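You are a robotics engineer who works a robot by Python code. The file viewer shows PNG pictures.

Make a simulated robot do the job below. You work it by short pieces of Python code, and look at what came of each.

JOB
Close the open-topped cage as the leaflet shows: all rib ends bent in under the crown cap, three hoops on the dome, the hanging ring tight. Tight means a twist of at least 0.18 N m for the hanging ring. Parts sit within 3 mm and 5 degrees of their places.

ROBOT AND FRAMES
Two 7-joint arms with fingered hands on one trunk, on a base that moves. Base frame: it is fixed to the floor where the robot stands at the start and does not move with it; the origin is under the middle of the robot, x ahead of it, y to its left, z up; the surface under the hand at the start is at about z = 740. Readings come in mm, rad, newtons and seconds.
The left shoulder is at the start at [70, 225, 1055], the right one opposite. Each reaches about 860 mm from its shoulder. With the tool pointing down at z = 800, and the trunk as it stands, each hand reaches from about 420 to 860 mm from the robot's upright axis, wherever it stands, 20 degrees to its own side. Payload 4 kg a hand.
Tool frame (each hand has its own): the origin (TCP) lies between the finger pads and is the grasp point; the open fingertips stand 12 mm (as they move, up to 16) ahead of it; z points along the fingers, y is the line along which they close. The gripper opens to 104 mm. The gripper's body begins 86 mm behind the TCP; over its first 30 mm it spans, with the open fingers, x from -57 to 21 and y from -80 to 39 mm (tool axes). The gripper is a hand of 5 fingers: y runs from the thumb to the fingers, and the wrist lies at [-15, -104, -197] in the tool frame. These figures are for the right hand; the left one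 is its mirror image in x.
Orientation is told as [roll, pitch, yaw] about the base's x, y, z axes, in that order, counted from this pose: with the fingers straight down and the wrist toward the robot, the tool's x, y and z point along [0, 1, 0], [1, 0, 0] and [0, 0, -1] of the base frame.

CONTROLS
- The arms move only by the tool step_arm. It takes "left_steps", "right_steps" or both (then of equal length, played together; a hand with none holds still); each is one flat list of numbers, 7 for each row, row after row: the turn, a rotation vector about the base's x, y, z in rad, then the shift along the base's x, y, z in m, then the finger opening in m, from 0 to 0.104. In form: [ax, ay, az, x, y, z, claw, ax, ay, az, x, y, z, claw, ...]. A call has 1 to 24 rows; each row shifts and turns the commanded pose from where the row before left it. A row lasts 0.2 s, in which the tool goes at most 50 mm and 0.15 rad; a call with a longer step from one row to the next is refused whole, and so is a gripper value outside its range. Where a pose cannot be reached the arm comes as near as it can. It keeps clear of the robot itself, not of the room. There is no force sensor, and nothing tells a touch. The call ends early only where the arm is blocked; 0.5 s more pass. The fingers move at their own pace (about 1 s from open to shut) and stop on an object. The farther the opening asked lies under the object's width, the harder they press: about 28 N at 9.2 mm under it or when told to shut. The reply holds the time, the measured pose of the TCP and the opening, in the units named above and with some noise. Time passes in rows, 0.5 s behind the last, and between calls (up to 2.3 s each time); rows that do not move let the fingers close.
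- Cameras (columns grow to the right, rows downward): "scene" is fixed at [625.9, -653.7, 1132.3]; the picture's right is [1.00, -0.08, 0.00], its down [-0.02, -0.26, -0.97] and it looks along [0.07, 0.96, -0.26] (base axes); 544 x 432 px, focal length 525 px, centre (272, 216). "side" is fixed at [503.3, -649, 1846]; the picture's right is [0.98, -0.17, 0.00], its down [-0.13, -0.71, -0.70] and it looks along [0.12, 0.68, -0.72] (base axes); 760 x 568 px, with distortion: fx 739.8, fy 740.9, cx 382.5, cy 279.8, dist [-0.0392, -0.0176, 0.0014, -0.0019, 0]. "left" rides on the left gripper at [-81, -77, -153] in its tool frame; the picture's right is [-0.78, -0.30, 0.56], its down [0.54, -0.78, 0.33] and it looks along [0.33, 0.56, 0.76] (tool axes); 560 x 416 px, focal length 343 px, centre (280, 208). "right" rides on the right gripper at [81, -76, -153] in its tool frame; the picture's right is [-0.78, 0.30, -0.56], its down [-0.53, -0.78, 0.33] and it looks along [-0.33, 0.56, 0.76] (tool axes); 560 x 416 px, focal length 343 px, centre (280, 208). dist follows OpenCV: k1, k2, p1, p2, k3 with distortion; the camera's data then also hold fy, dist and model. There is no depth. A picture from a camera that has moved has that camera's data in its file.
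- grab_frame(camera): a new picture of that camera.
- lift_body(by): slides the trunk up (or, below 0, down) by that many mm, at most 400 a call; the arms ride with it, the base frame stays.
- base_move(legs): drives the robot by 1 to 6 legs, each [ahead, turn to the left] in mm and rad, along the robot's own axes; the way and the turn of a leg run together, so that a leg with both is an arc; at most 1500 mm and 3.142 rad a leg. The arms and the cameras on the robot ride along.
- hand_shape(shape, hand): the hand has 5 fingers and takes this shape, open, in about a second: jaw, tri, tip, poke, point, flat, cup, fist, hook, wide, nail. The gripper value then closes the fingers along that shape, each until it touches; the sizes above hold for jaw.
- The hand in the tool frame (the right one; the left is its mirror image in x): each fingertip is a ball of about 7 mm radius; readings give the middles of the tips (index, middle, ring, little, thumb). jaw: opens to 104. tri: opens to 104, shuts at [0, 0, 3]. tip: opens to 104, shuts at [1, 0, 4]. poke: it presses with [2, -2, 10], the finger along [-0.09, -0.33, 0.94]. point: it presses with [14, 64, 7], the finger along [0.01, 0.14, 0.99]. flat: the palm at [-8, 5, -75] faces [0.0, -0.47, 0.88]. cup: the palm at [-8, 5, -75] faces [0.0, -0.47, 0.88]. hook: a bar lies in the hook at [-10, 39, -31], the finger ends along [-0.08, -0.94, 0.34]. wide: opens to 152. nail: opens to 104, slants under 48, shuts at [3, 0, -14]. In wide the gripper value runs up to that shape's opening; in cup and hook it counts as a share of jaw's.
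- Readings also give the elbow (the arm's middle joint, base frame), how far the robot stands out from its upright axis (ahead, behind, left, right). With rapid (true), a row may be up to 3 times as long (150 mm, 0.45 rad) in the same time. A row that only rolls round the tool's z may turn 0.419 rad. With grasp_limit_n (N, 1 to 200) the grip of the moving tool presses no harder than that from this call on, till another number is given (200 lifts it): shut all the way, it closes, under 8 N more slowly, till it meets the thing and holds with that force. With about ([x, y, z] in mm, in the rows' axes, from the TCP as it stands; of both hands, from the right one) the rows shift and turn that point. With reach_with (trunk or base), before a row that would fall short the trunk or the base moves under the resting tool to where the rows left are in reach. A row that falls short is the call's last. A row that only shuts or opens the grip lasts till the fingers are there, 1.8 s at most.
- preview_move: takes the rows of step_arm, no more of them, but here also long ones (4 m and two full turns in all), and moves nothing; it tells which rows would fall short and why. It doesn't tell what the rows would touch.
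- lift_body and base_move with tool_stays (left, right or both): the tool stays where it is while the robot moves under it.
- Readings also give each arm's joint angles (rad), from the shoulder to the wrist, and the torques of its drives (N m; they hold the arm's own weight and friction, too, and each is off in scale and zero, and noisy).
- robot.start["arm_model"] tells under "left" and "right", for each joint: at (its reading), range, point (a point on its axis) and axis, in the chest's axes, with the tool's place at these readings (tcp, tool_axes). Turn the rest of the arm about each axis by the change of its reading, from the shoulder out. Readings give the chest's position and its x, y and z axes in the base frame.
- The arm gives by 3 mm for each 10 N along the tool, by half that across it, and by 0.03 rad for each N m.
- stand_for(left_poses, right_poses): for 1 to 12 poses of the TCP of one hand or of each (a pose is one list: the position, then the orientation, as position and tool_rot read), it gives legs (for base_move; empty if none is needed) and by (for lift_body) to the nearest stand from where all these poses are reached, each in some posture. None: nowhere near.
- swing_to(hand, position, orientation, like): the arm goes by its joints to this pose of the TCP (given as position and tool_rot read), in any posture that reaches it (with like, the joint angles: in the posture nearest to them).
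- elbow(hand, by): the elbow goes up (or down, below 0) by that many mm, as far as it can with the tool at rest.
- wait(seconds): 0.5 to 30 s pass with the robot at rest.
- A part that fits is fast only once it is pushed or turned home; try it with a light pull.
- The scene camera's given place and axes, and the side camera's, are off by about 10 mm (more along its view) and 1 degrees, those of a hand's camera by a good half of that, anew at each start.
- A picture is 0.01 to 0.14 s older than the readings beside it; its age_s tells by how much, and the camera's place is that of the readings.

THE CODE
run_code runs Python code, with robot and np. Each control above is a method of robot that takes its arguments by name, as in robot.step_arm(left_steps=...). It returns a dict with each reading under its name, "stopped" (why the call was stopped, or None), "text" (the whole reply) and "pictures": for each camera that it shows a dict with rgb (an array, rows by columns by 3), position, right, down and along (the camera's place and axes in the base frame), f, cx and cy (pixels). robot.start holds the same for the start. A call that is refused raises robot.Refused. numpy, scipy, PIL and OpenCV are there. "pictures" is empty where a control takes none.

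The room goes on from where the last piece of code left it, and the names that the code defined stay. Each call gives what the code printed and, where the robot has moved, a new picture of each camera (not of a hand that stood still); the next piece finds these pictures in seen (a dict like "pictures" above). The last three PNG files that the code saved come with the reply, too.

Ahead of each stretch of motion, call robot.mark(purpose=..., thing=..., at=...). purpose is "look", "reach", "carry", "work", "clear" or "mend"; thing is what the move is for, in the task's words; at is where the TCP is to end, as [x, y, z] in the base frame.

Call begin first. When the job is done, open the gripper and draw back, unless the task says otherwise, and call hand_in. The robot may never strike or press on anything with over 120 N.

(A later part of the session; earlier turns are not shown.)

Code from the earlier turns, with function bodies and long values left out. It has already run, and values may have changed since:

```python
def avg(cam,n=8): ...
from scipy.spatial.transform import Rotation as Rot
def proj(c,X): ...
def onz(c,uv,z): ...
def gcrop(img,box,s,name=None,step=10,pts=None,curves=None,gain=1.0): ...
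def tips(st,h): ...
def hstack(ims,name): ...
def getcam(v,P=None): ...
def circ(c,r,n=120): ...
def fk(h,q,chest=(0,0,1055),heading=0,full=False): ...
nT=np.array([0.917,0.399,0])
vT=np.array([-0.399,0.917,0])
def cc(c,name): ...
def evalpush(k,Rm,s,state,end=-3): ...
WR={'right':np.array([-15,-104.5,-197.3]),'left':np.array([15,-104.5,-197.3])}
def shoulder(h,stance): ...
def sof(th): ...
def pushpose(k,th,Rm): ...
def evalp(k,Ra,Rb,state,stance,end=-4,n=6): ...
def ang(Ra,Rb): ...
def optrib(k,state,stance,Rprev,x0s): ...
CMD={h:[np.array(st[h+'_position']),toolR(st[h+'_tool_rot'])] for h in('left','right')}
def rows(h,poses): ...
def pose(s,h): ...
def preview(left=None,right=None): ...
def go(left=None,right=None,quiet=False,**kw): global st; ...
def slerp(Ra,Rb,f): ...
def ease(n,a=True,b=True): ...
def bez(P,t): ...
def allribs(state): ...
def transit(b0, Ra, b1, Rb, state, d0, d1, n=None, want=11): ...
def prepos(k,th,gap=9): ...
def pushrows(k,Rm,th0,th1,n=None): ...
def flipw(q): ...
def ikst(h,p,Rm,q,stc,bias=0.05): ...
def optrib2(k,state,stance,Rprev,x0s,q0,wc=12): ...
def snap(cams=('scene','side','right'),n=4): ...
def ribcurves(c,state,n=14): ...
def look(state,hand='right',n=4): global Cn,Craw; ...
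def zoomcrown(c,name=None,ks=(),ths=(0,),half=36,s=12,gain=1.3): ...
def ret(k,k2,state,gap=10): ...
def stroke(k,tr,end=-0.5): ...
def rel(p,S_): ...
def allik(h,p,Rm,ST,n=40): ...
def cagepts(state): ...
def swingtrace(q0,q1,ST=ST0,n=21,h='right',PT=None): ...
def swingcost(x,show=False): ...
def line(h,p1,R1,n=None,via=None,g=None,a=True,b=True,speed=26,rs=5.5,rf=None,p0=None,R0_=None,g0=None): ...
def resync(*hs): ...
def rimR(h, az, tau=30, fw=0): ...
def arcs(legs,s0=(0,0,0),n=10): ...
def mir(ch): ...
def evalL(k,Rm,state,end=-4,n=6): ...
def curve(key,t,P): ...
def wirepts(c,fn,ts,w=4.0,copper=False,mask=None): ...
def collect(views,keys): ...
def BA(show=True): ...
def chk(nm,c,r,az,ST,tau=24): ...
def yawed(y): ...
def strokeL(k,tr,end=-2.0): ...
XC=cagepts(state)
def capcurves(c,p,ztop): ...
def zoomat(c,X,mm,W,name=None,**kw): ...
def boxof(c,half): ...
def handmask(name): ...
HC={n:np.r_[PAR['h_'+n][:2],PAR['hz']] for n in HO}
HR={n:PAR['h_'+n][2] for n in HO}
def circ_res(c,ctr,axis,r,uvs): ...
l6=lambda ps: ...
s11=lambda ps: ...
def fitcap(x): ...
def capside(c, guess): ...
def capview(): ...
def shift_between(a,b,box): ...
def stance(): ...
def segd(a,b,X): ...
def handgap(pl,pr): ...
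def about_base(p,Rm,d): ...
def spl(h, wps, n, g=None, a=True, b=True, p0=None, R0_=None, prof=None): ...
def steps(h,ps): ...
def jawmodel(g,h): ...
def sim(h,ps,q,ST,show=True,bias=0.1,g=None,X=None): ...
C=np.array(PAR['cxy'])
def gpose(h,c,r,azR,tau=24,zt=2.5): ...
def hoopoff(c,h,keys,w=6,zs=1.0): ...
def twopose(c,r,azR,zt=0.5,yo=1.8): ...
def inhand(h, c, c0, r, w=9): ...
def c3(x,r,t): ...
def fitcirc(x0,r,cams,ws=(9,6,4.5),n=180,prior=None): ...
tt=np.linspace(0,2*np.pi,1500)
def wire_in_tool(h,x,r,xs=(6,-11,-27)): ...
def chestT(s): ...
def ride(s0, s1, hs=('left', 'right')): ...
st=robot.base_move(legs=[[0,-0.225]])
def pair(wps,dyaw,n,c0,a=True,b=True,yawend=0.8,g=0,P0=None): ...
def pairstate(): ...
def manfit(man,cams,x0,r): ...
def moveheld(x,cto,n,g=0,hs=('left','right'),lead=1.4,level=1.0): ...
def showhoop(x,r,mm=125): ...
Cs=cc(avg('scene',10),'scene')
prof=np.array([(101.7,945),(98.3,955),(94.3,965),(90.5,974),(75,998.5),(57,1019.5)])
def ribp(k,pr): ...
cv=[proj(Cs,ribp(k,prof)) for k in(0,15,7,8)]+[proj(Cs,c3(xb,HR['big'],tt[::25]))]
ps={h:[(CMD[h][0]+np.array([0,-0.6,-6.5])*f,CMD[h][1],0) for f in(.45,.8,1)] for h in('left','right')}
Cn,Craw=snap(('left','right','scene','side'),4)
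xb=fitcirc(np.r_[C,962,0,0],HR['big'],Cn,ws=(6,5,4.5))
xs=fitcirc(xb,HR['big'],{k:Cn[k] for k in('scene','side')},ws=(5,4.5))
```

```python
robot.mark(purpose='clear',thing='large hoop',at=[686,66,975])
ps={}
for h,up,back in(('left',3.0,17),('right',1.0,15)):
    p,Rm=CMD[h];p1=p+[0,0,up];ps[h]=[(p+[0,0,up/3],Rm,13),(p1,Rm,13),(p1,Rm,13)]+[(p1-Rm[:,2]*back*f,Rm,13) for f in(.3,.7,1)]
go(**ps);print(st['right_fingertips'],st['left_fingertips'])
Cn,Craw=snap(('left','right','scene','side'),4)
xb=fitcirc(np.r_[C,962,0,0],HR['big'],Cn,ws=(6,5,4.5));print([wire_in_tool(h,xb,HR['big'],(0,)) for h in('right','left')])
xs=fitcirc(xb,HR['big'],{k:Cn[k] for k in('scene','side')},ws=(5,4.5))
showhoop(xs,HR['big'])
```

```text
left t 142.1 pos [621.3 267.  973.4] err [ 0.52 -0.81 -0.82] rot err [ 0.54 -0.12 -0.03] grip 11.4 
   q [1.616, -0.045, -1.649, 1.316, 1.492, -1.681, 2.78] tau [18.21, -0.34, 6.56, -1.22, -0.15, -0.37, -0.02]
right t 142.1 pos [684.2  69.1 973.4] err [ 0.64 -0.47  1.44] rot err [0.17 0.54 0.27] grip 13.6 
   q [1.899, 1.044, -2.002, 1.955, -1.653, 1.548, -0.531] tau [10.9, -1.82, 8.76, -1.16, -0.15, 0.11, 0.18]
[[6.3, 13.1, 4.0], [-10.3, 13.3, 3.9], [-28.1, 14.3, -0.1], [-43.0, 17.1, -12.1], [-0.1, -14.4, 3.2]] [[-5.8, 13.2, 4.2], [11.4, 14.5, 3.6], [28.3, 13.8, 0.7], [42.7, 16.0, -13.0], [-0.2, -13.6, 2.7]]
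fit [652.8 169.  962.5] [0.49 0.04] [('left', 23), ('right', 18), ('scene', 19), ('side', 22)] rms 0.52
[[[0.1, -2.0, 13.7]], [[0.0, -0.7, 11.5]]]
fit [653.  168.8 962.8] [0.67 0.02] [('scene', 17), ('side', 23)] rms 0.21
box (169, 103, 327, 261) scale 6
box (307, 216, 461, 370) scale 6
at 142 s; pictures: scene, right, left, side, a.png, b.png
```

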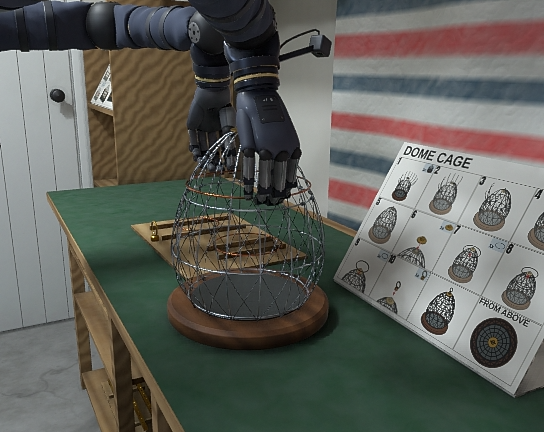

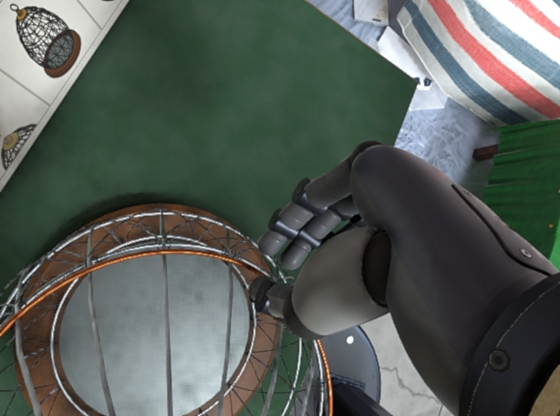

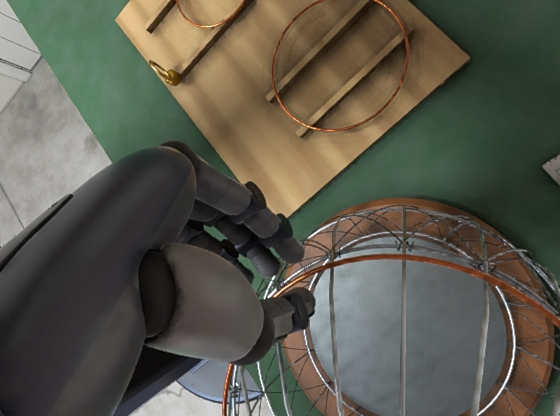

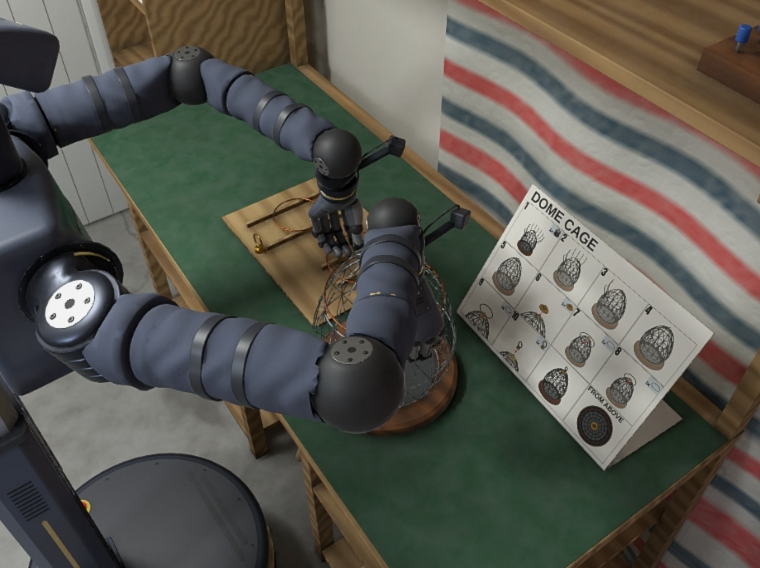

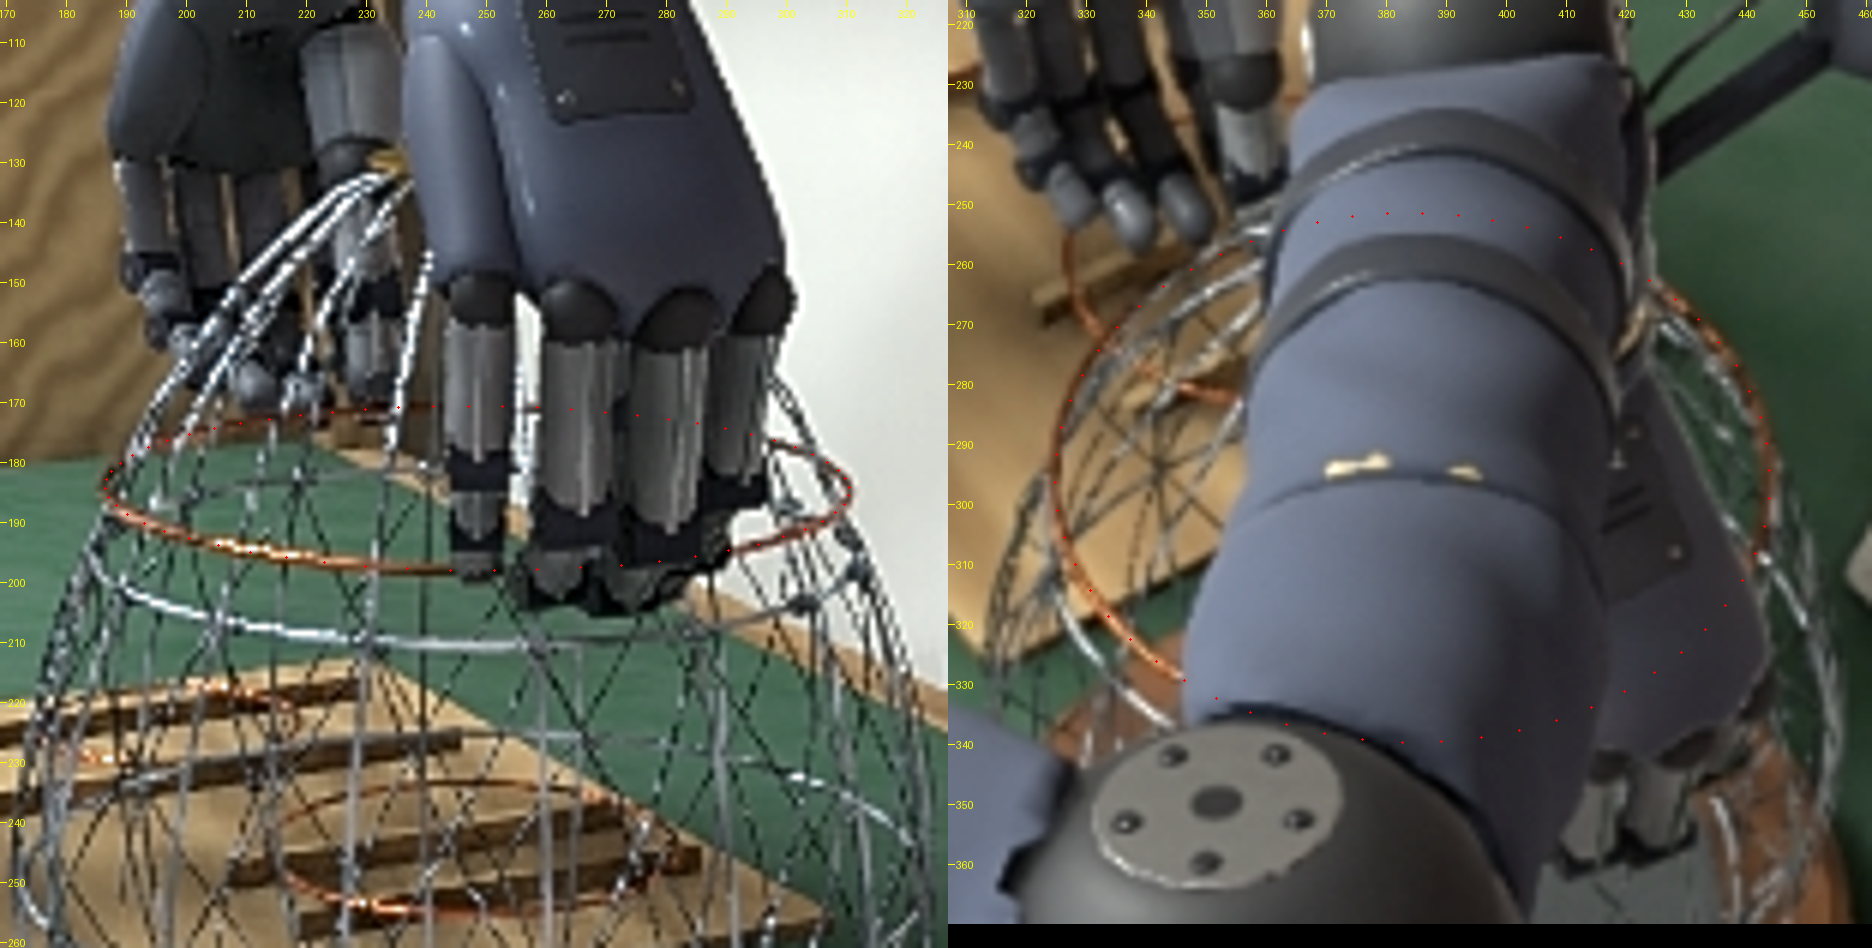

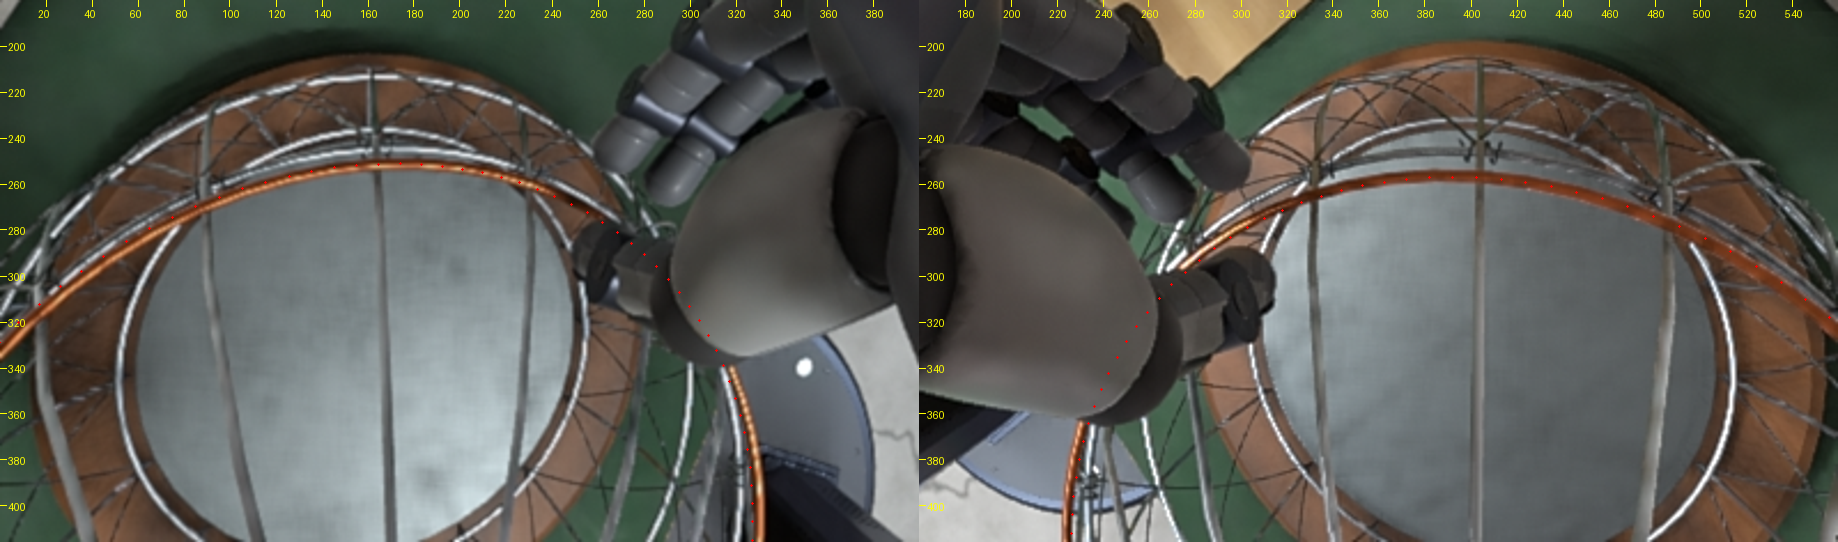

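```python
robot.mark(purpose='work',thing='large hoop',at=[686,62,965])
def thumbpress(x,r,press=3.5,off=0.6):
    ps={}
    for h in('left','right'):
        p,Rm=pose(st,h);th=p+Rm@np.array([0,-14,3.0]);W=c3(x,r,tt);w=W[np.linalg.norm((W-th)[:,:2],axis=1).argmin()]
        o=np.r_[(w-x[:3])[:2],0];o/=np.linalg.norm(o);d=w+[0,0,9.3]+o*off-th;print(h,d)
        p0,Rc=CMD[h];p1=p0+d
        ps[h]=[(p0+d*[.6,.6,.1],Rc),(p1+[0,0,1.5],Rc),(p1-[0,0,press*.5],Rc),(p1-[0,0,press],Rc),(p1-[0,0,press],Rc)]
    return ps
go(**thumbpress(xb,HR['big']));print(st['right_fingertips'],st['left_fingertips'])
Cn,Craw=snap(('left','right','scene','side'),4)
xb=fitcirc(np.r_[C,962,0,0],HR['big'],Cn,ws=(6,5,4.5));print([wire_in_tool(h,xb,HR['big'],(0,)) for h in('right','left')])
xs=fitcirc(xb,HR['big'],{k:Cn[k] for k in('scene','side')},ws=(5,4.5))
showhoop(xs,HR['big'])
```

```text
left [-2.91  8.65 -3.9 ]
right [ 2.2  -7.08 -5.24]
left t 143.6 pos [616.2 275.5 968.2] err [-1.67 -0.96  1.38] rot err [ 0.44 -0.21 -0.18] grip 11.8 
   q [1.606, -0.017, -1.655, 1.346, 1.48, -1.674, 2.784] tau [16.99, -0.28, 6.04, -0.42, 0.06, -0.31, -0.02]
right t 143.6 pos [684.   62.8 966.5] err [-1.76  0.31  3.29] rot err [0.46 0.25 0.23] grip 12.0 
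   q [1.885, 1.066, -2.007, 1.957, -1.676, 1.531, -0.545] tau [9.2, -1.03, 7.28, -0.44, 0.13, 0.16, 0.09]
[[6.3, 13.1, 4.0], [-11.5, 14.7, 3.6], [-28.1, 14.3, -0.1], [-43.0, 17.1, -12.1], [-0.2, -15.5, 3.4]] [[-5.8, 13.2, 4.2], [11.4, 14.5, 3.6], [28.3, 13.8, 0.7], [42.7, 16.0, -13.0], [-0.1, -14.9, 3.7]]
fit [652.5 168.2 962.7] [0.62 0.24] [('left', 21), ('right', 7), ('scene', 12), ('side', 19)] rms 0.45
[[[0.0, -9.5, 9.5]], [[0.0, -12.5, 10.5]]]
fit [653.  169.1 962.5] [0.69 0.02] [('scene', 12), ('side', 19)] rms 0.22
box (169, 104, 327, 262) scale 6
box (307, 216, 461, 370) scale 6
at 144 s; pictures: scene, right, left, side, a.png, b.png
```

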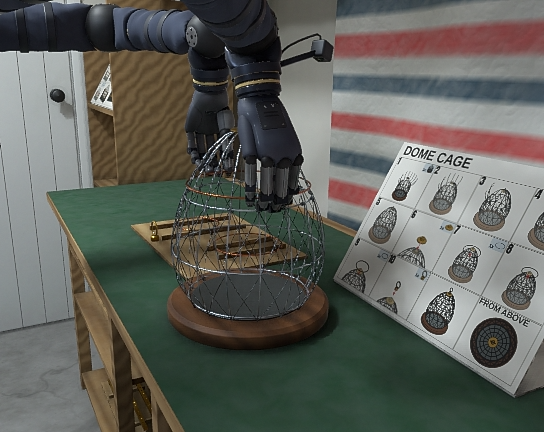

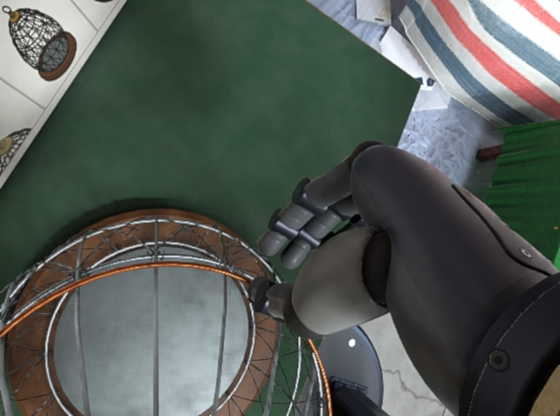

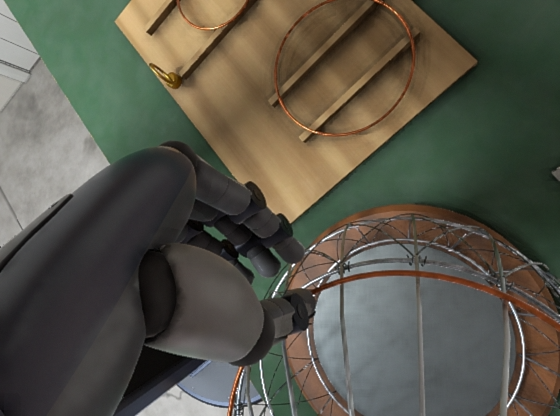

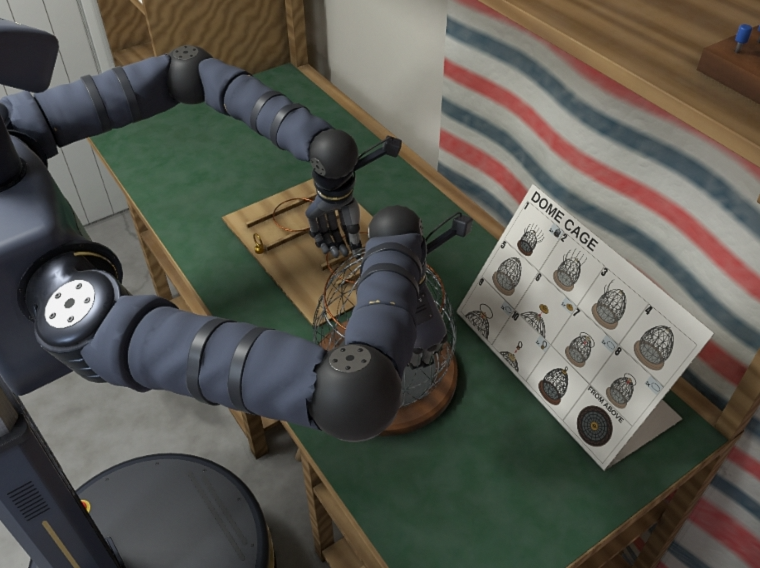

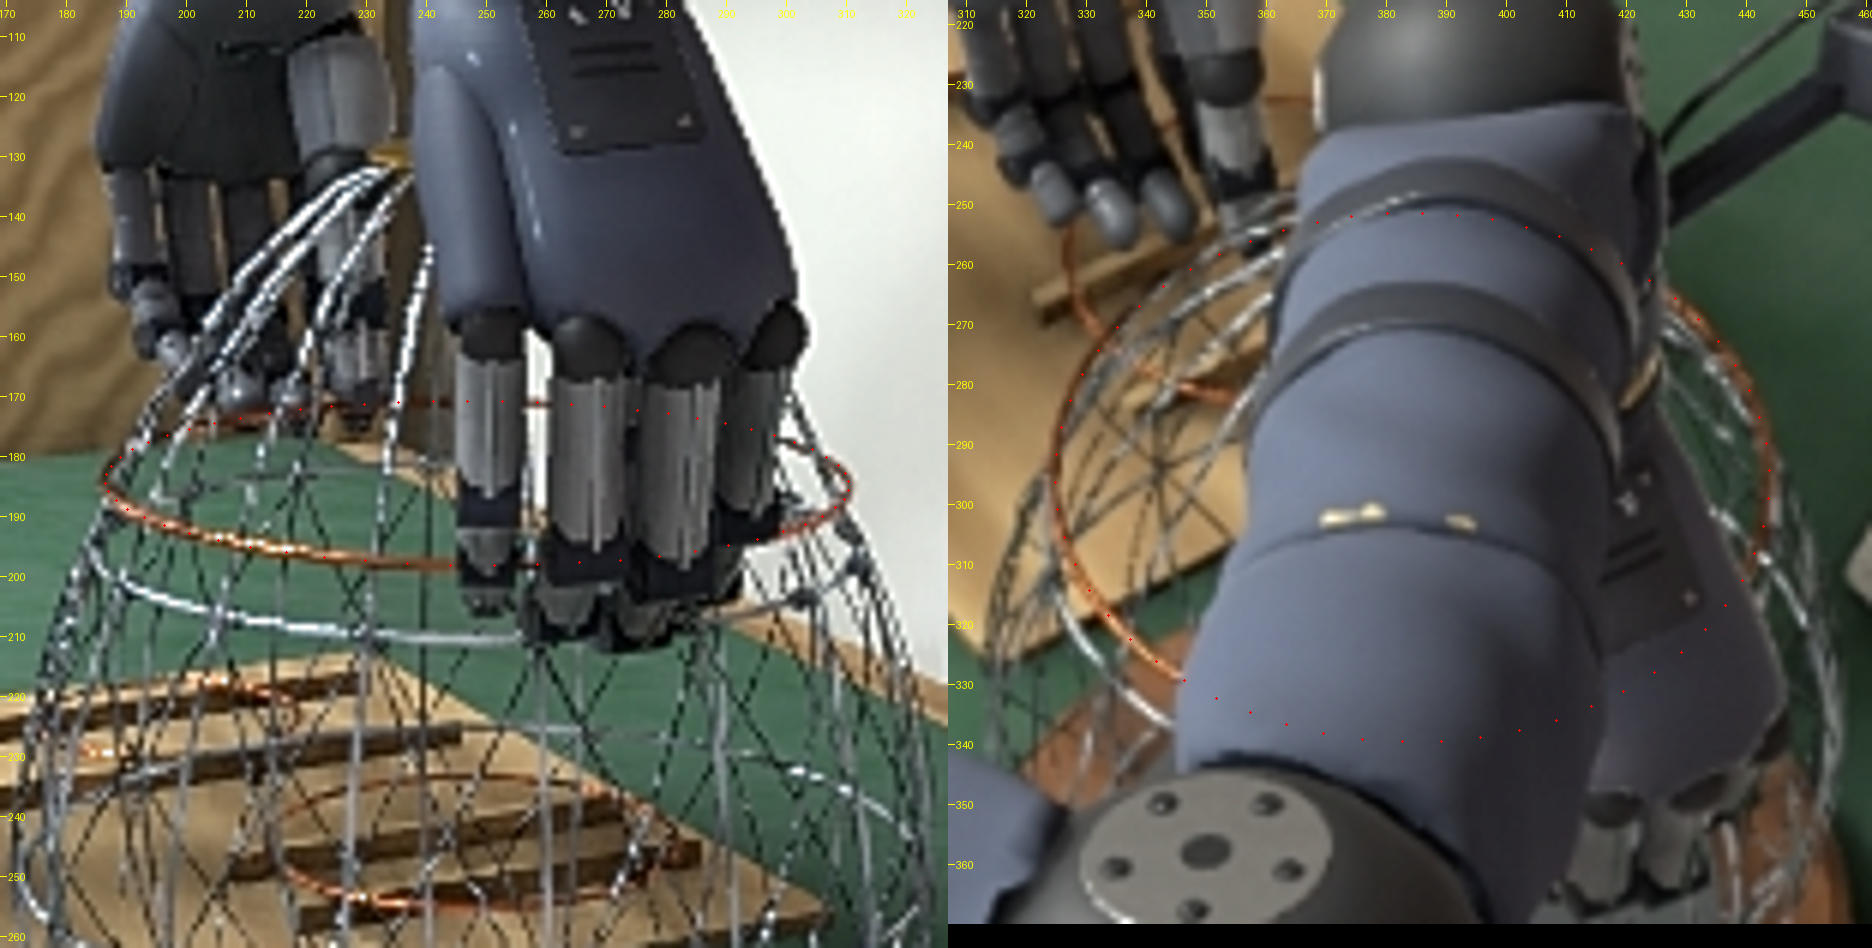

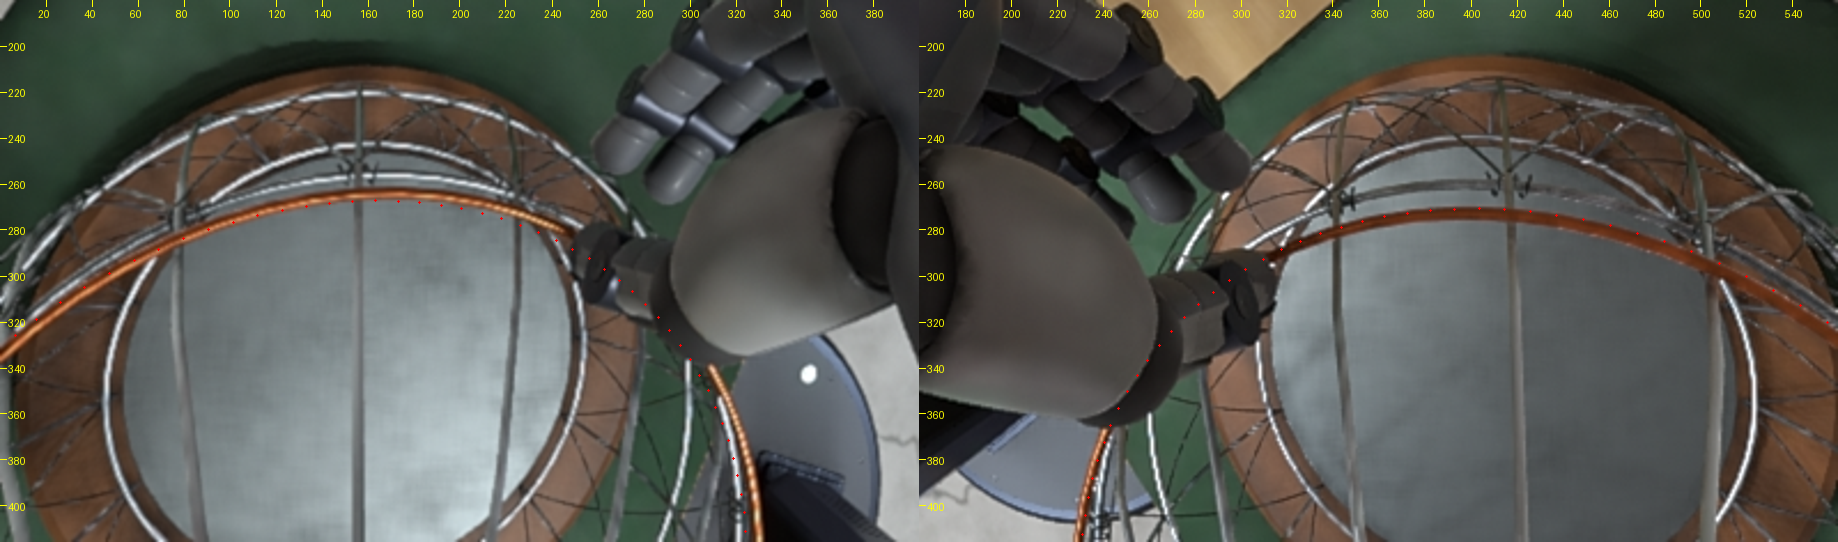

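```python
SEAT={'big':xs.copy()}
STn=stance();qL=np.array(st['left_joint angles']);qR=np.array(st['right_joint angles'])
_,_,pts,_=fk('right',qR,(STn[0],STn[1],STn[3]),STn[2],True);L1=np.linalg.norm(pts[3]-pts[1]);L2=np.linalg.norm(pts[5]-pts[3]);print(L1,L2,STn)
XC=np.vstack([XC,circ(np.r_[C,1048],27,24),circ(np.r_[C,1061],11,12),[np.r_[C,1068]]])
def elb(S,W,psi,h='right'):
    d=np.linalg.norm(W-S)
    if d>L1+L2:return None
    u=(W-S)/d;a=(L1**2-L2**2+d*d)/(2*d);r=np.sqrt(L1**2-a*a);s=np.cross(u,[0,0,1.]);s/=np.linalg.norm(s);up=np.cross(s,u)
    if h=='left':s=-s
    return S+u*a+r*(s*np.cos(np.radians(psi))+up*np.sin(np.radians(psi)))
def armclear(S,W,psi):
    E=elb(S,W,psi)
    return None if E is None else round(min(segd(S,E,XC)-55,segd(E,W,XC)-48))
print('big pick ref',[armclear(shoulder('right',(113.4,127.9,.684,1054.5)),gpose('right',HC['big'],HR['big'],-76)[0]+rimR('right',-76,24)[0]@WR['right'],p) for p in(0,5,20,40)])
for az in(-72.45,-94.95,-106):
  for hd in(0.38,0.463,0.53):
    for z in(1100,1150,1198):
        S_=(STn[0],STn[1],hd,z);W={h:gpose(h,HC['mid'],HR['mid'],az)[0]+gpose(h,HC['mid'],HR['mid'],az)[1]@WR[h] for h in('left','right')}
        d={h:round(np.linalg.norm(W[h]-shoulder(h,S_))) for h in W}
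        if max(d.values())<642:print(az,hd,z,d,[armclear(shoulder('right',S_),W['right'],p) for p in(0,20,40,60)])
c=getcam('R11')
for uv in[(122,24),(119,37),(306,122),(301,130),(91,97),(88,106),(284,181),(280,189)]:
    X=onz(c,uv,760)-HC['mid'];print(uv,(X[:2]@nT[:2]).round(),(X[:2]@vT[:2]).round())
```

```text
330.64283795678614 310.7274039418741 (114.0, 128.2, 0.4588621005615569, 1201.5)
big pick ref [2, 7, 30, 69]
-72.45 0.38 1100 {'left': 567, 'right': 619} [-22, -8, 10, 26]
-72.45 0.38 1150 {'left': 579, 'right': 630} [0, 9, 21, 32]
-72.45 0.463 1100 {'left': 586, 'right': 600} [-38, -17, 8, 30]
-72.45 0.463 1150 {'left': 597, 'right': 612} [-19, -1, 18, 37]
-72.45 0.463 1198 {'left': 612, 'right': 626} [4, 16, 28, 41]
-72.45 0.53 1100 {'left': 601, 'right': 585} [-48, -22, 8, 34]
-72.45 0.53 1150 {'left': 612, 'right': 596} [-30, -6, 19, 42]
-72.45 0.53 1198 {'left': 627, 'right': 611} [-9, 9, 29, 47]
-94.95 0.38 1100 {'left': 591, 'right': 606} [-21, -4, 18, 38]
-94.95 0.38 1150 {'left': 603, 'right': 617} [-2, 12, 29, 44]
-94.95 0.38 1198 {'left': 617, 'right': 632} [21, 30, 39, 48]
-94.95 0.463 1100 {'left': 610, 'right': 587} [-35, -12, 17, 41]
-94.95 0.463 1150 {'left': 621, 'right': 599} [-17, 3, 27, 48]
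-94.95 0.463 1198 {'left': 635, 'right': 613} [3, 19, 37, 53]
-94.95 0.53 1100 {'left': 625, 'right': 572} [-45, -16, 17, 45]
-94.95 0.53 1150 {'left': 636, 'right': 584} [-26, -1, 27, 52]
-106 0.38 1100 {'left': 603, 'right': 603} [-17, 1, 24, 46]
-106 0.38 1150 {'left': 614, 'right': 614} [2, 16, 35, 51]
-106 0.38 1198 {'left': 629, 'right': 629} [24, 34, 45, 56]
-106 0.463 1100 {'left': 622, 'right': 584} [-32, -7, 22, 48]
-106 0.463 1150 {'left': 633, 'right': 596} [-13, 8, 33, 55]
-106 0.53 1100 {'left': 637, 'right': 569} [-41, -12, 23, 51]
(122, 24) 82.0 -30.0
(119, 37) 80.0 -20.0
(306, 122) -84.0 -35.0
(301, 130) -82.0 -26.0
(91, 97) 79.0 30.0
(88, 106) 78.0 37.0
(284, 181) -84.0 24.0
(280, 189) -84.0 32.0
at 144 s; pictures: none, as the robot has not moved
```

```python
XC0=XC.copy();XC=np.vstack([XC0,circ(SEAT['big'][:3],HR['big'],90)])
AZ=-72.45;GP={h:gpose(h,HC['mid'],HR['mid'],AZ,zt=1.0) for h in('left','right')}
hv={h:GP[h][0]+[0,0,50]+GP[h][2]*3 for h in GP};print(hv)
pr=spl('right',[((684,66,1020),None),((676,105,1088),GP['right'][1]),((668,195,1112),None),((672,300,1060),None),((682,368,930),None),(hv['right'],GP['right'][1])],24,g=13)
pl=spl('left',[((614,290,1010),None),((612,380,1030),GP['left'][1]),((624,490,950),None),(hv['left'],GP['left'][1])],24,g=13)
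print(steps('right',pr),steps('left',pl))
sim('right',pr,qR,STn,False);sim('left',pl,qL,STn,False)
print([round(handgap(a,b)) for a,b in zip(pl,pr)])
print([armclear(shoulder('right',STn),p[0]+p[1]@WR['right'],0) for p in pr])
print(preview(left=pl,right=pr))
print(preview(left=[pl[5],pl[12],pl[-1],(GP['left'][0],GP['left'][1])],right=[pr[5],pr[12],pr[-1],(GP['right'][0],GP['right'][1])]))
```

```text
{'left': array([637.14, 540.81, 812.22]), 'right': array([685.12, 389.13, 812.22])}
(np.float64(35.36079565145979), np.float64(0.01455545900480256)) (np.float64(24.53024560806917), np.float64(0.010943761930293516))
right maxerr 0 min margin 0.28 hand [6, 14, 20, 28, 36, 42, 43, 39, 30, 30, 40, 46, 50, 49, 47, 43, 35, 34, 31, 29, 26, 22, 24, 27] arm 23 q end [ 1.37 -0.04 -1.84  0.73 -1.64  1.43 -0.61] elb [ 551.  127. 1132.]
left maxerr 0 min margin 0.22 hand [7, 15, 21, 33, 47, 64, 81, 99, 117, 133, 148, 163, 176, 183, 190, 197, 204, 209, 212, 216, 219, 218, 218, 218] arm 115 q end [ 1.37  0.25 -1.78  0.87  1.38 -1.36  2.12] elb [ 334.  556. 1132.]
[100, 102, 104, 108, 113, 120, 125, 124, 116, 107, 96, 85, 74, 65, 58, 52, 48, 44, 40, 37, 35, 34, 34, 34]
[112, 124, 138, 154, 171, 188, 203, 212, 212, 204, 191, 173, 153, 132, 111, 91, 73, 58, 45, 35, 28, 22, 19, 17]
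every row is in reach
every row is in reach
at 144 s; pictures: scene, side
```

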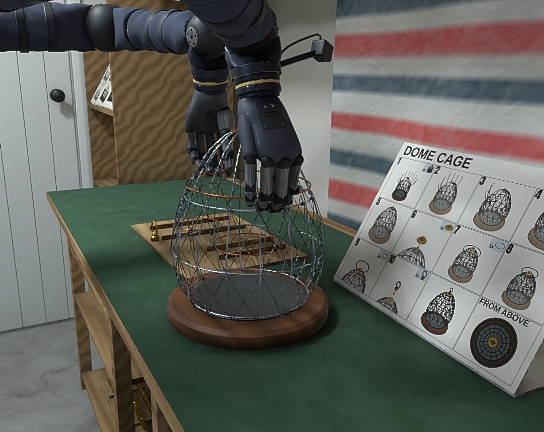

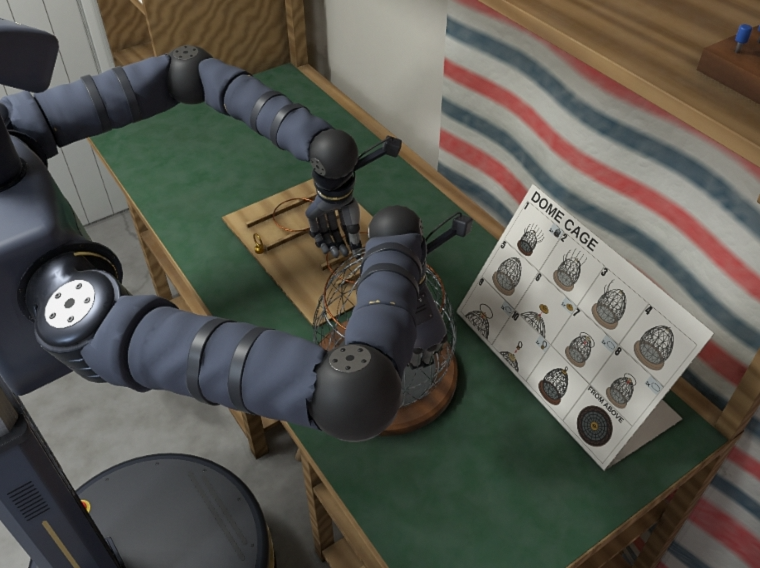

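```python
robot.mark(purpose='reach',thing='middle hoop',at=[684,392,762])
hv={h:GP[h][0]+[0,0,75] for h in GP}
pr=spl('right',[((685,64,1020),None),((676,105,1090),GP['right'][1]),((668,195,1114),None),((672,305,1065),None),((682,377,940),None),(hv['right'],GP['right'][1])],24,g=13)
pl=spl('left',[((614,288,1010),None),((612,380,1035),GP['left'][1]),((624,490,960),None),(hv['left'],GP['left'][1])],24,g=13)
sim('right',pr,qR,STn,False);print(min(round(handgap(a,b)) for a,b in zip(pl,pr)),steps('right',pr))
go(left=pl,right=pr)
def swivel():
    S_=stance();S=shoulder('right',S_);p,Rm=pose(st,'right');W=p+Rm@WR['right'];E=np.array(st['right_elbow'])
    u=(W-S)/np.linalg.norm(W-S);s=np.cross(u,[0,0,1.]);s/=np.linalg.norm(s);up=np.cross(s,u)
    return 'swivel',round(np.degrees(np.arctan2((E-S)@up,(E-S)@s))),'clear',round(min(segd(S,E,XC)-55,segd(E,W,XC)-48)),E,'chest',S_[3]
print(swivel())
Cn,Craw=snap(('left','right'),3)
for h in('right','left'):print(h,hoopoff(Cn[h],h,['mid'],w=9,zs=.5))
```

```text
right maxerr 0 min margin 0.28 hand [6, 15, 21, 29, 37, 44, 44, 42, 34, 31, 40, 50, 56, 57, 58, 55, 50, 47, 44, 41, 38, 34, 29, 27] arm 37 q end [ 1.43 -0.02 -1.86  0.78 -1.59  1.46 -0.59] elb [ 556.  125. 1150.]
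27 (np.float64(34.678420374736), np.float64(0.015264083500280108))
left t 148.8 pos [638.7 537.5 837.1] err [ 0.65 -0.45 -0.12] rot err [ 0.16  0.05 -0.06] grip 11.6 
   q [1.388, 0.265, -1.717, 0.923, 1.344, -1.428, 2.133] tau [20.99, -0.55, 5.23, -0.05, -0.24, -0.19, 0.05]
right t 148.8 pos [681.9 391.  839.3] err [-2.31 -0.99  2.08] rot err [0.36 0.22 0.3 ] grip 13.6 
   q [1.473, -0.023, -1.958, 0.805, -1.496, 1.41, -0.579] tau [18.75, 1.46, 6.26, -1.33, -0.15, 0.13, 0.25]
('swivel', 17, 'clear', 44, array([ 559.7,  124.1, 1160.4]), 'chest', 1203.0)
right (array([-0.51, -0.78, -0.06]), 45, np.float64(0.9794721045134653))
left (array([-0.5 ,  0.23, -0.49]), 38, np.float64(1.028714614704111))
at 149 s; pictures: scene, right, left, side
```

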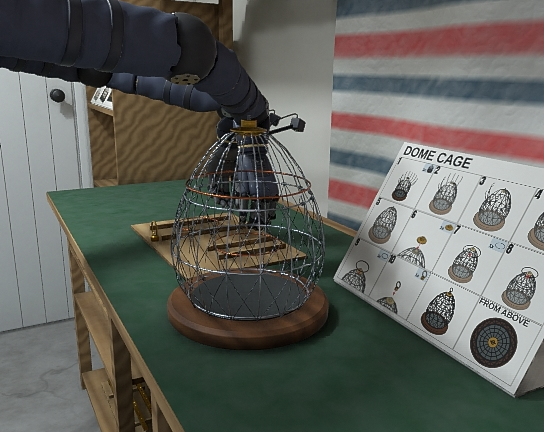

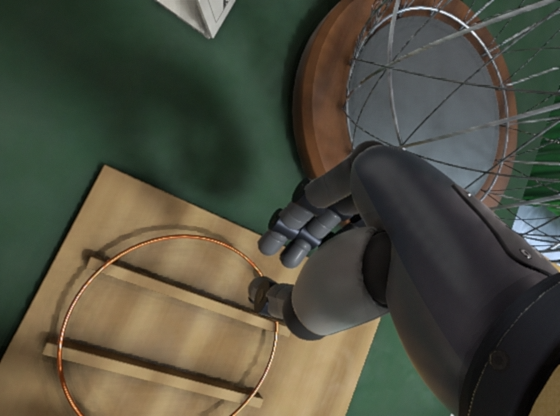

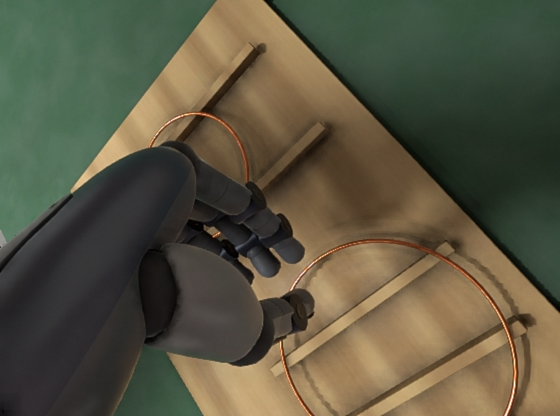

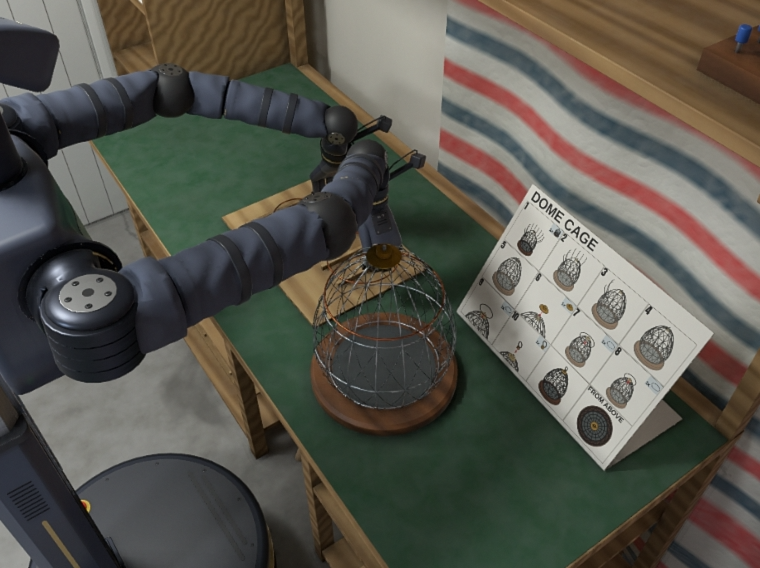

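```python
st=robot.elbow(hand='right',by=45);print(swivel())
GP={h:gpose(h,HC['mid']+[-0.5,-0.3,0],HR['mid'],AZ,zt=1.0) for h in('left','right')}
adj={'right':np.array([1.5,0.3,0]),'left':np.array([0,0.3,0])}
ps={h:spl(h,[(GP[h][0]+adj[h]+[0,0,13]+GP[h][2]*2.8,None),(GP[h][0]+adj[h],GP[h][1])],7,g=13,prof=np.array([.14,.38,.62,.8,.9,.96,1])) for h in GP}
go(**ps);print(swivel())
Cn,Craw=snap(('left','right'),3)
for h in('right','left'):
    d=hoopoff(Cn[h],h,['mid'],w=12,zs=.5)[0];print(h,d,wire_in_tool(h,np.r_[HC['mid']+d,0,0],HR['mid']),tips(st,h)[:,2])
hstack([zoomat(Cn[h],GP[h][0],35,700,curves=[proj(Cn[h],circ(HC['mid'],HR['mid'],200))]) for h in('right','left')],'a.png')
```

```text
('swivel', 47, 'clear', 75, array([ 542.6,  151.8, 1204.9]), 'chest', 1203.0)
left t 151.9 pos [638.2 537.  764.1] err [ 0.65 -0.95  1.88] rot err [ 0.41  0.02 -0.02] grip 12.1 
   q [1.269, 0.178, -1.749, 0.728, 1.319, -1.299, 2.073] tau [18.91, -1.55, 3.83, 0.37, 0.0, -0.08, 0.02]
right t 151.9 pos [684.6 390.8 763.5] err [-0.61 -1.19  1.28] rot err [0.26 0.14 0.28] grip 13.5 
   q [1.354, -0.154, -2.178, 0.539, -1.33, 1.265, -0.698] tau [18.01, 0.56, 4.47, -2.26, -0.04, 0.03, 0.23]
('swivel', 32, 'clear', 23, array([ 528.2,  157.7, 1123.4]), 'chest', 1202.9)
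right [-1.05 -0.22 -0.82] [[6.0, -0.6, 3.6], [-11.0, -1.0, 3.8], [-27.1, -4.7, 5.4]] [754.46 754.18 757.73 767.53 766.78]
left [-1.8   0.16 -0.02] [[-6.1, 1.9, 2.2], [11.0, 1.7, 2.3], [27.1, -1.8, 3.8]] [754.89 754.97 757.88 769.53 766.68]
box (209, 206, 331, 328) scale 6
box (223, 208, 357, 342) scale 5
at 152 s; pictures: scene, right, left, side, a.png
```

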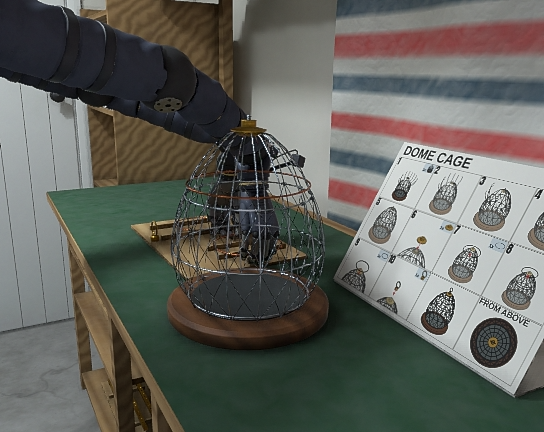

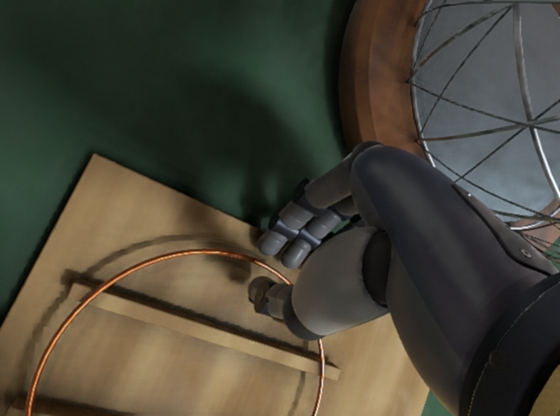

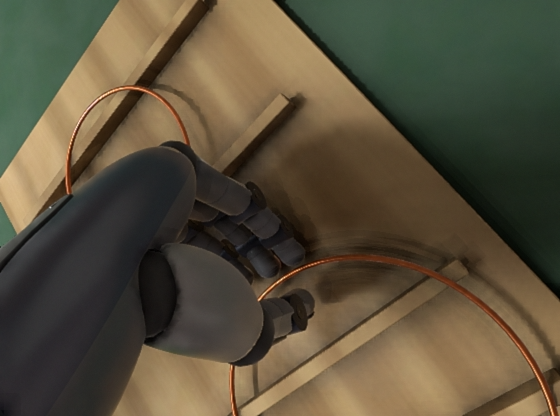

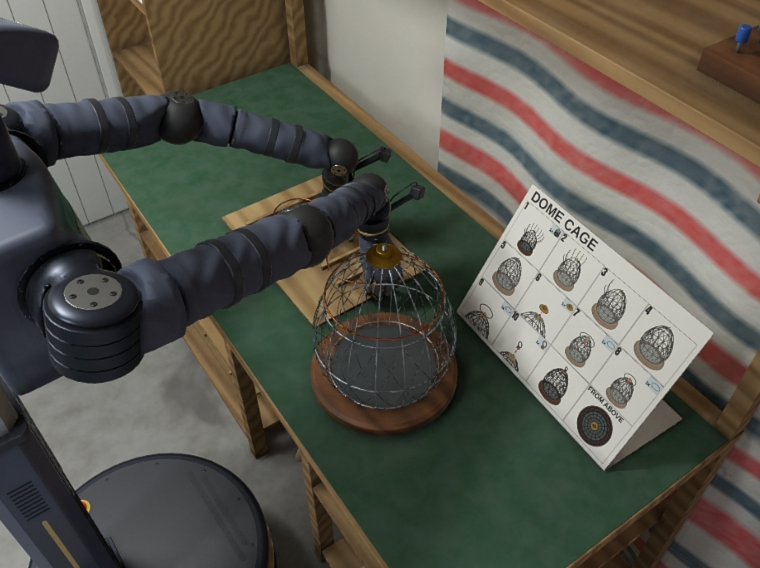

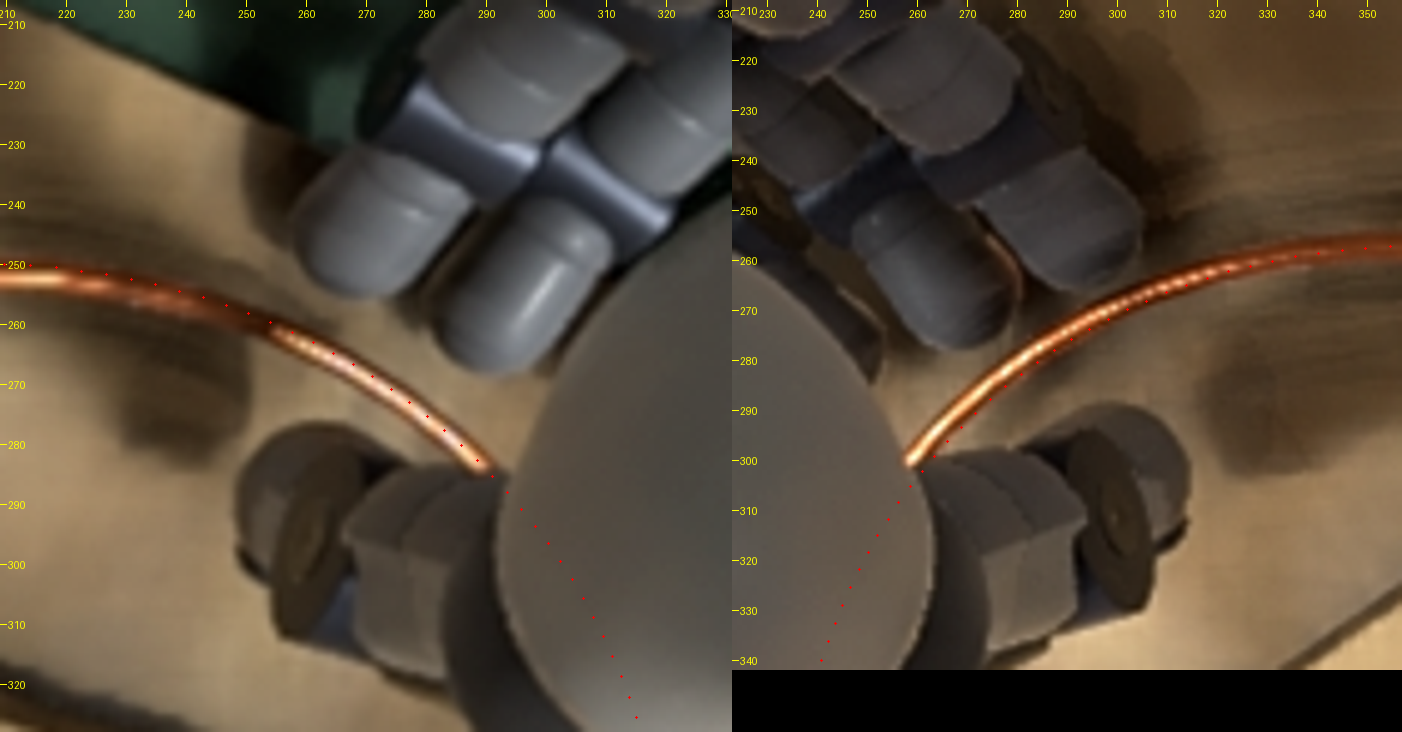

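```python
ps={}
for h,d in(('right',np.array([0,0.5,-2.4])),('left',np.array([-0.2,0.6,-2.0]))):
    p,Rm=CMD[h];ps[h]=[(p+d*.4,Rm,6.4),(p+d*.8,Rm,6.4),(p+d,Rm,6.4),(p+d,Rm,0),(p+d,Rm,0),(p+d,Rm,0)]
go(grasp_limit_n=5,**ps);print(swivel())
print(st['right_fingertips'],st['left_fingertips'])
Cn,Craw=snap(('left','right'),3);HOLD={h:Craw[h] for h in('left','right')}
W_={}
for h in('right','left'):
    d=hoopoff(Cn[h],h,['mid'],w=12,zs=.5)[0];W_[h]=wire_in_tool(h,np.r_[HC['mid']+d,0,0],HR['mid']);print(h,d,W_[h],tips(st,h)[:,2])
hstack([zoomat(Cn[h],GP[h][0],35,700,curves=[proj(Cn[h],circ(HC['mid'],HR['mid'],200))]) for h in('right','left')],'a.png')
if max(W_[h][0][2] for h in W_)<2.0:
    robot.mark(purpose='carry',thing='middle hoop',at=[675,97,1002])
    go(**{h:[(CMD[h][0]+[0,0,z],CMD[h][1],0) for z in(3,10,20,28)] for h in('left','right')});print(swivel())
    print(st['right_fingertips'],st['left_fingertips'])
    Cn,Craw=snap(('left','right'),3)
    hstack([zoomat(Cn[h],pose(st,h)[0],35,700) for h in('right','left')],'b.png')
```

```text
left t 158.1 pos [637.5 538.1 760.6] err [ 0.15 -0.45  0.38] rot err [ 0.19 -0.05  0.04] grip 7.4 
   q [1.262, 0.175, -1.749, 0.721, 1.319, -1.293, 2.068] tau [19.79, 0.59, 3.44, -1.55, -0.42, -0.59, 0.01]
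right t 158.1 pos [683.8 393.  761.9] err [-1.41  0.51  2.08] rot err [0.37 0.17 0.28] grip 10.1 
   q [1.311, -0.148, -2.047, 0.508, -1.466, 1.3, -0.705] tau [16.76, 1.18, 4.0, -2.22, -0.32, 0.44, 0.21]
('swivel', 20, 'clear', 18, array([ 525.7,  154.2, 1109.5]), 'chest', 1203.1)
[[6.3, 8.2, 2.7], [-11.7, 8.2, 3.0], [-28.3, 5.7, -0.8], [-42.4, 7.9, -11.7], [0.4, -9.3, 2.0]] [[-6.7, 8.0, 3.5], [11.3, 9.1, 2.8], [27.9, 5.1, -0.4], [42.2, 7.0, -11.7], [-1.1, -7.2, 3.0]]
right [-1.22  0.46 -1.04] [[6.0, 0.3, 1.7], [-11.0, -0.1, 1.9], [-27.0, -3.8, 3.5]] [756.05 755.79 760.3  769.33 763.92]
left [-0.37 -0.47  0.19] [[-6.0, -1.5, -0.3], [11.0, -2.0, -0.1], [27.0, -5.9, 1.6]] [754.18 754.34 758.85 768.4  760.77]
box (212, 204, 336, 328) scale 6
box (218, 206, 354, 342) scale 5
left t 159.8 pos [637.7 538.2 789. ] err [ 0.35 -0.35  0.78] rot err [ 0.17 -0.    0.07] grip 7.0 
   q [1.309, 0.218, -1.735, 0.812, 1.319, -1.347, 2.1] tau [21.11, -1.02, 4.8, -0.84, -0.12, -0.16, -0.03]
right t 159.8 pos [684.5 393.1 789.2] err [-0.71  0.61  1.38] rot err [0.37 0.17 0.28] grip 0.1 
   q [1.347, -0.082, -1.913, 0.641, -1.587, 1.374, -0.646] tau [18.3, 0.74, 5.53, -1.02, -0.06, 0.2, 0.24]
('swivel', 14, 'clear', 22, array([ 541.6,  139.3, 1122.9]), 'chest', 1202.7)
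[[5.9, 6.5, 5.0], [-11.2, 3.9, 4.1], [-28.5, 3.8, -0.2], [-41.8, 5.4, -11.9], [0.1, -7.8, 2.3]] [[-6.7, 8.0, 3.5], [11.3, 9.1, 2.8], [27.9, 5.1, -0.4], [42.2, 7.0, -11.7], [-1.3, -5.1, 1.2]]
box (208, 206, 332, 330) scale 6
box (220, 207, 354, 341) scale 5
at 160 s; pictures: scene, right, left, side, a.png, b.png
```

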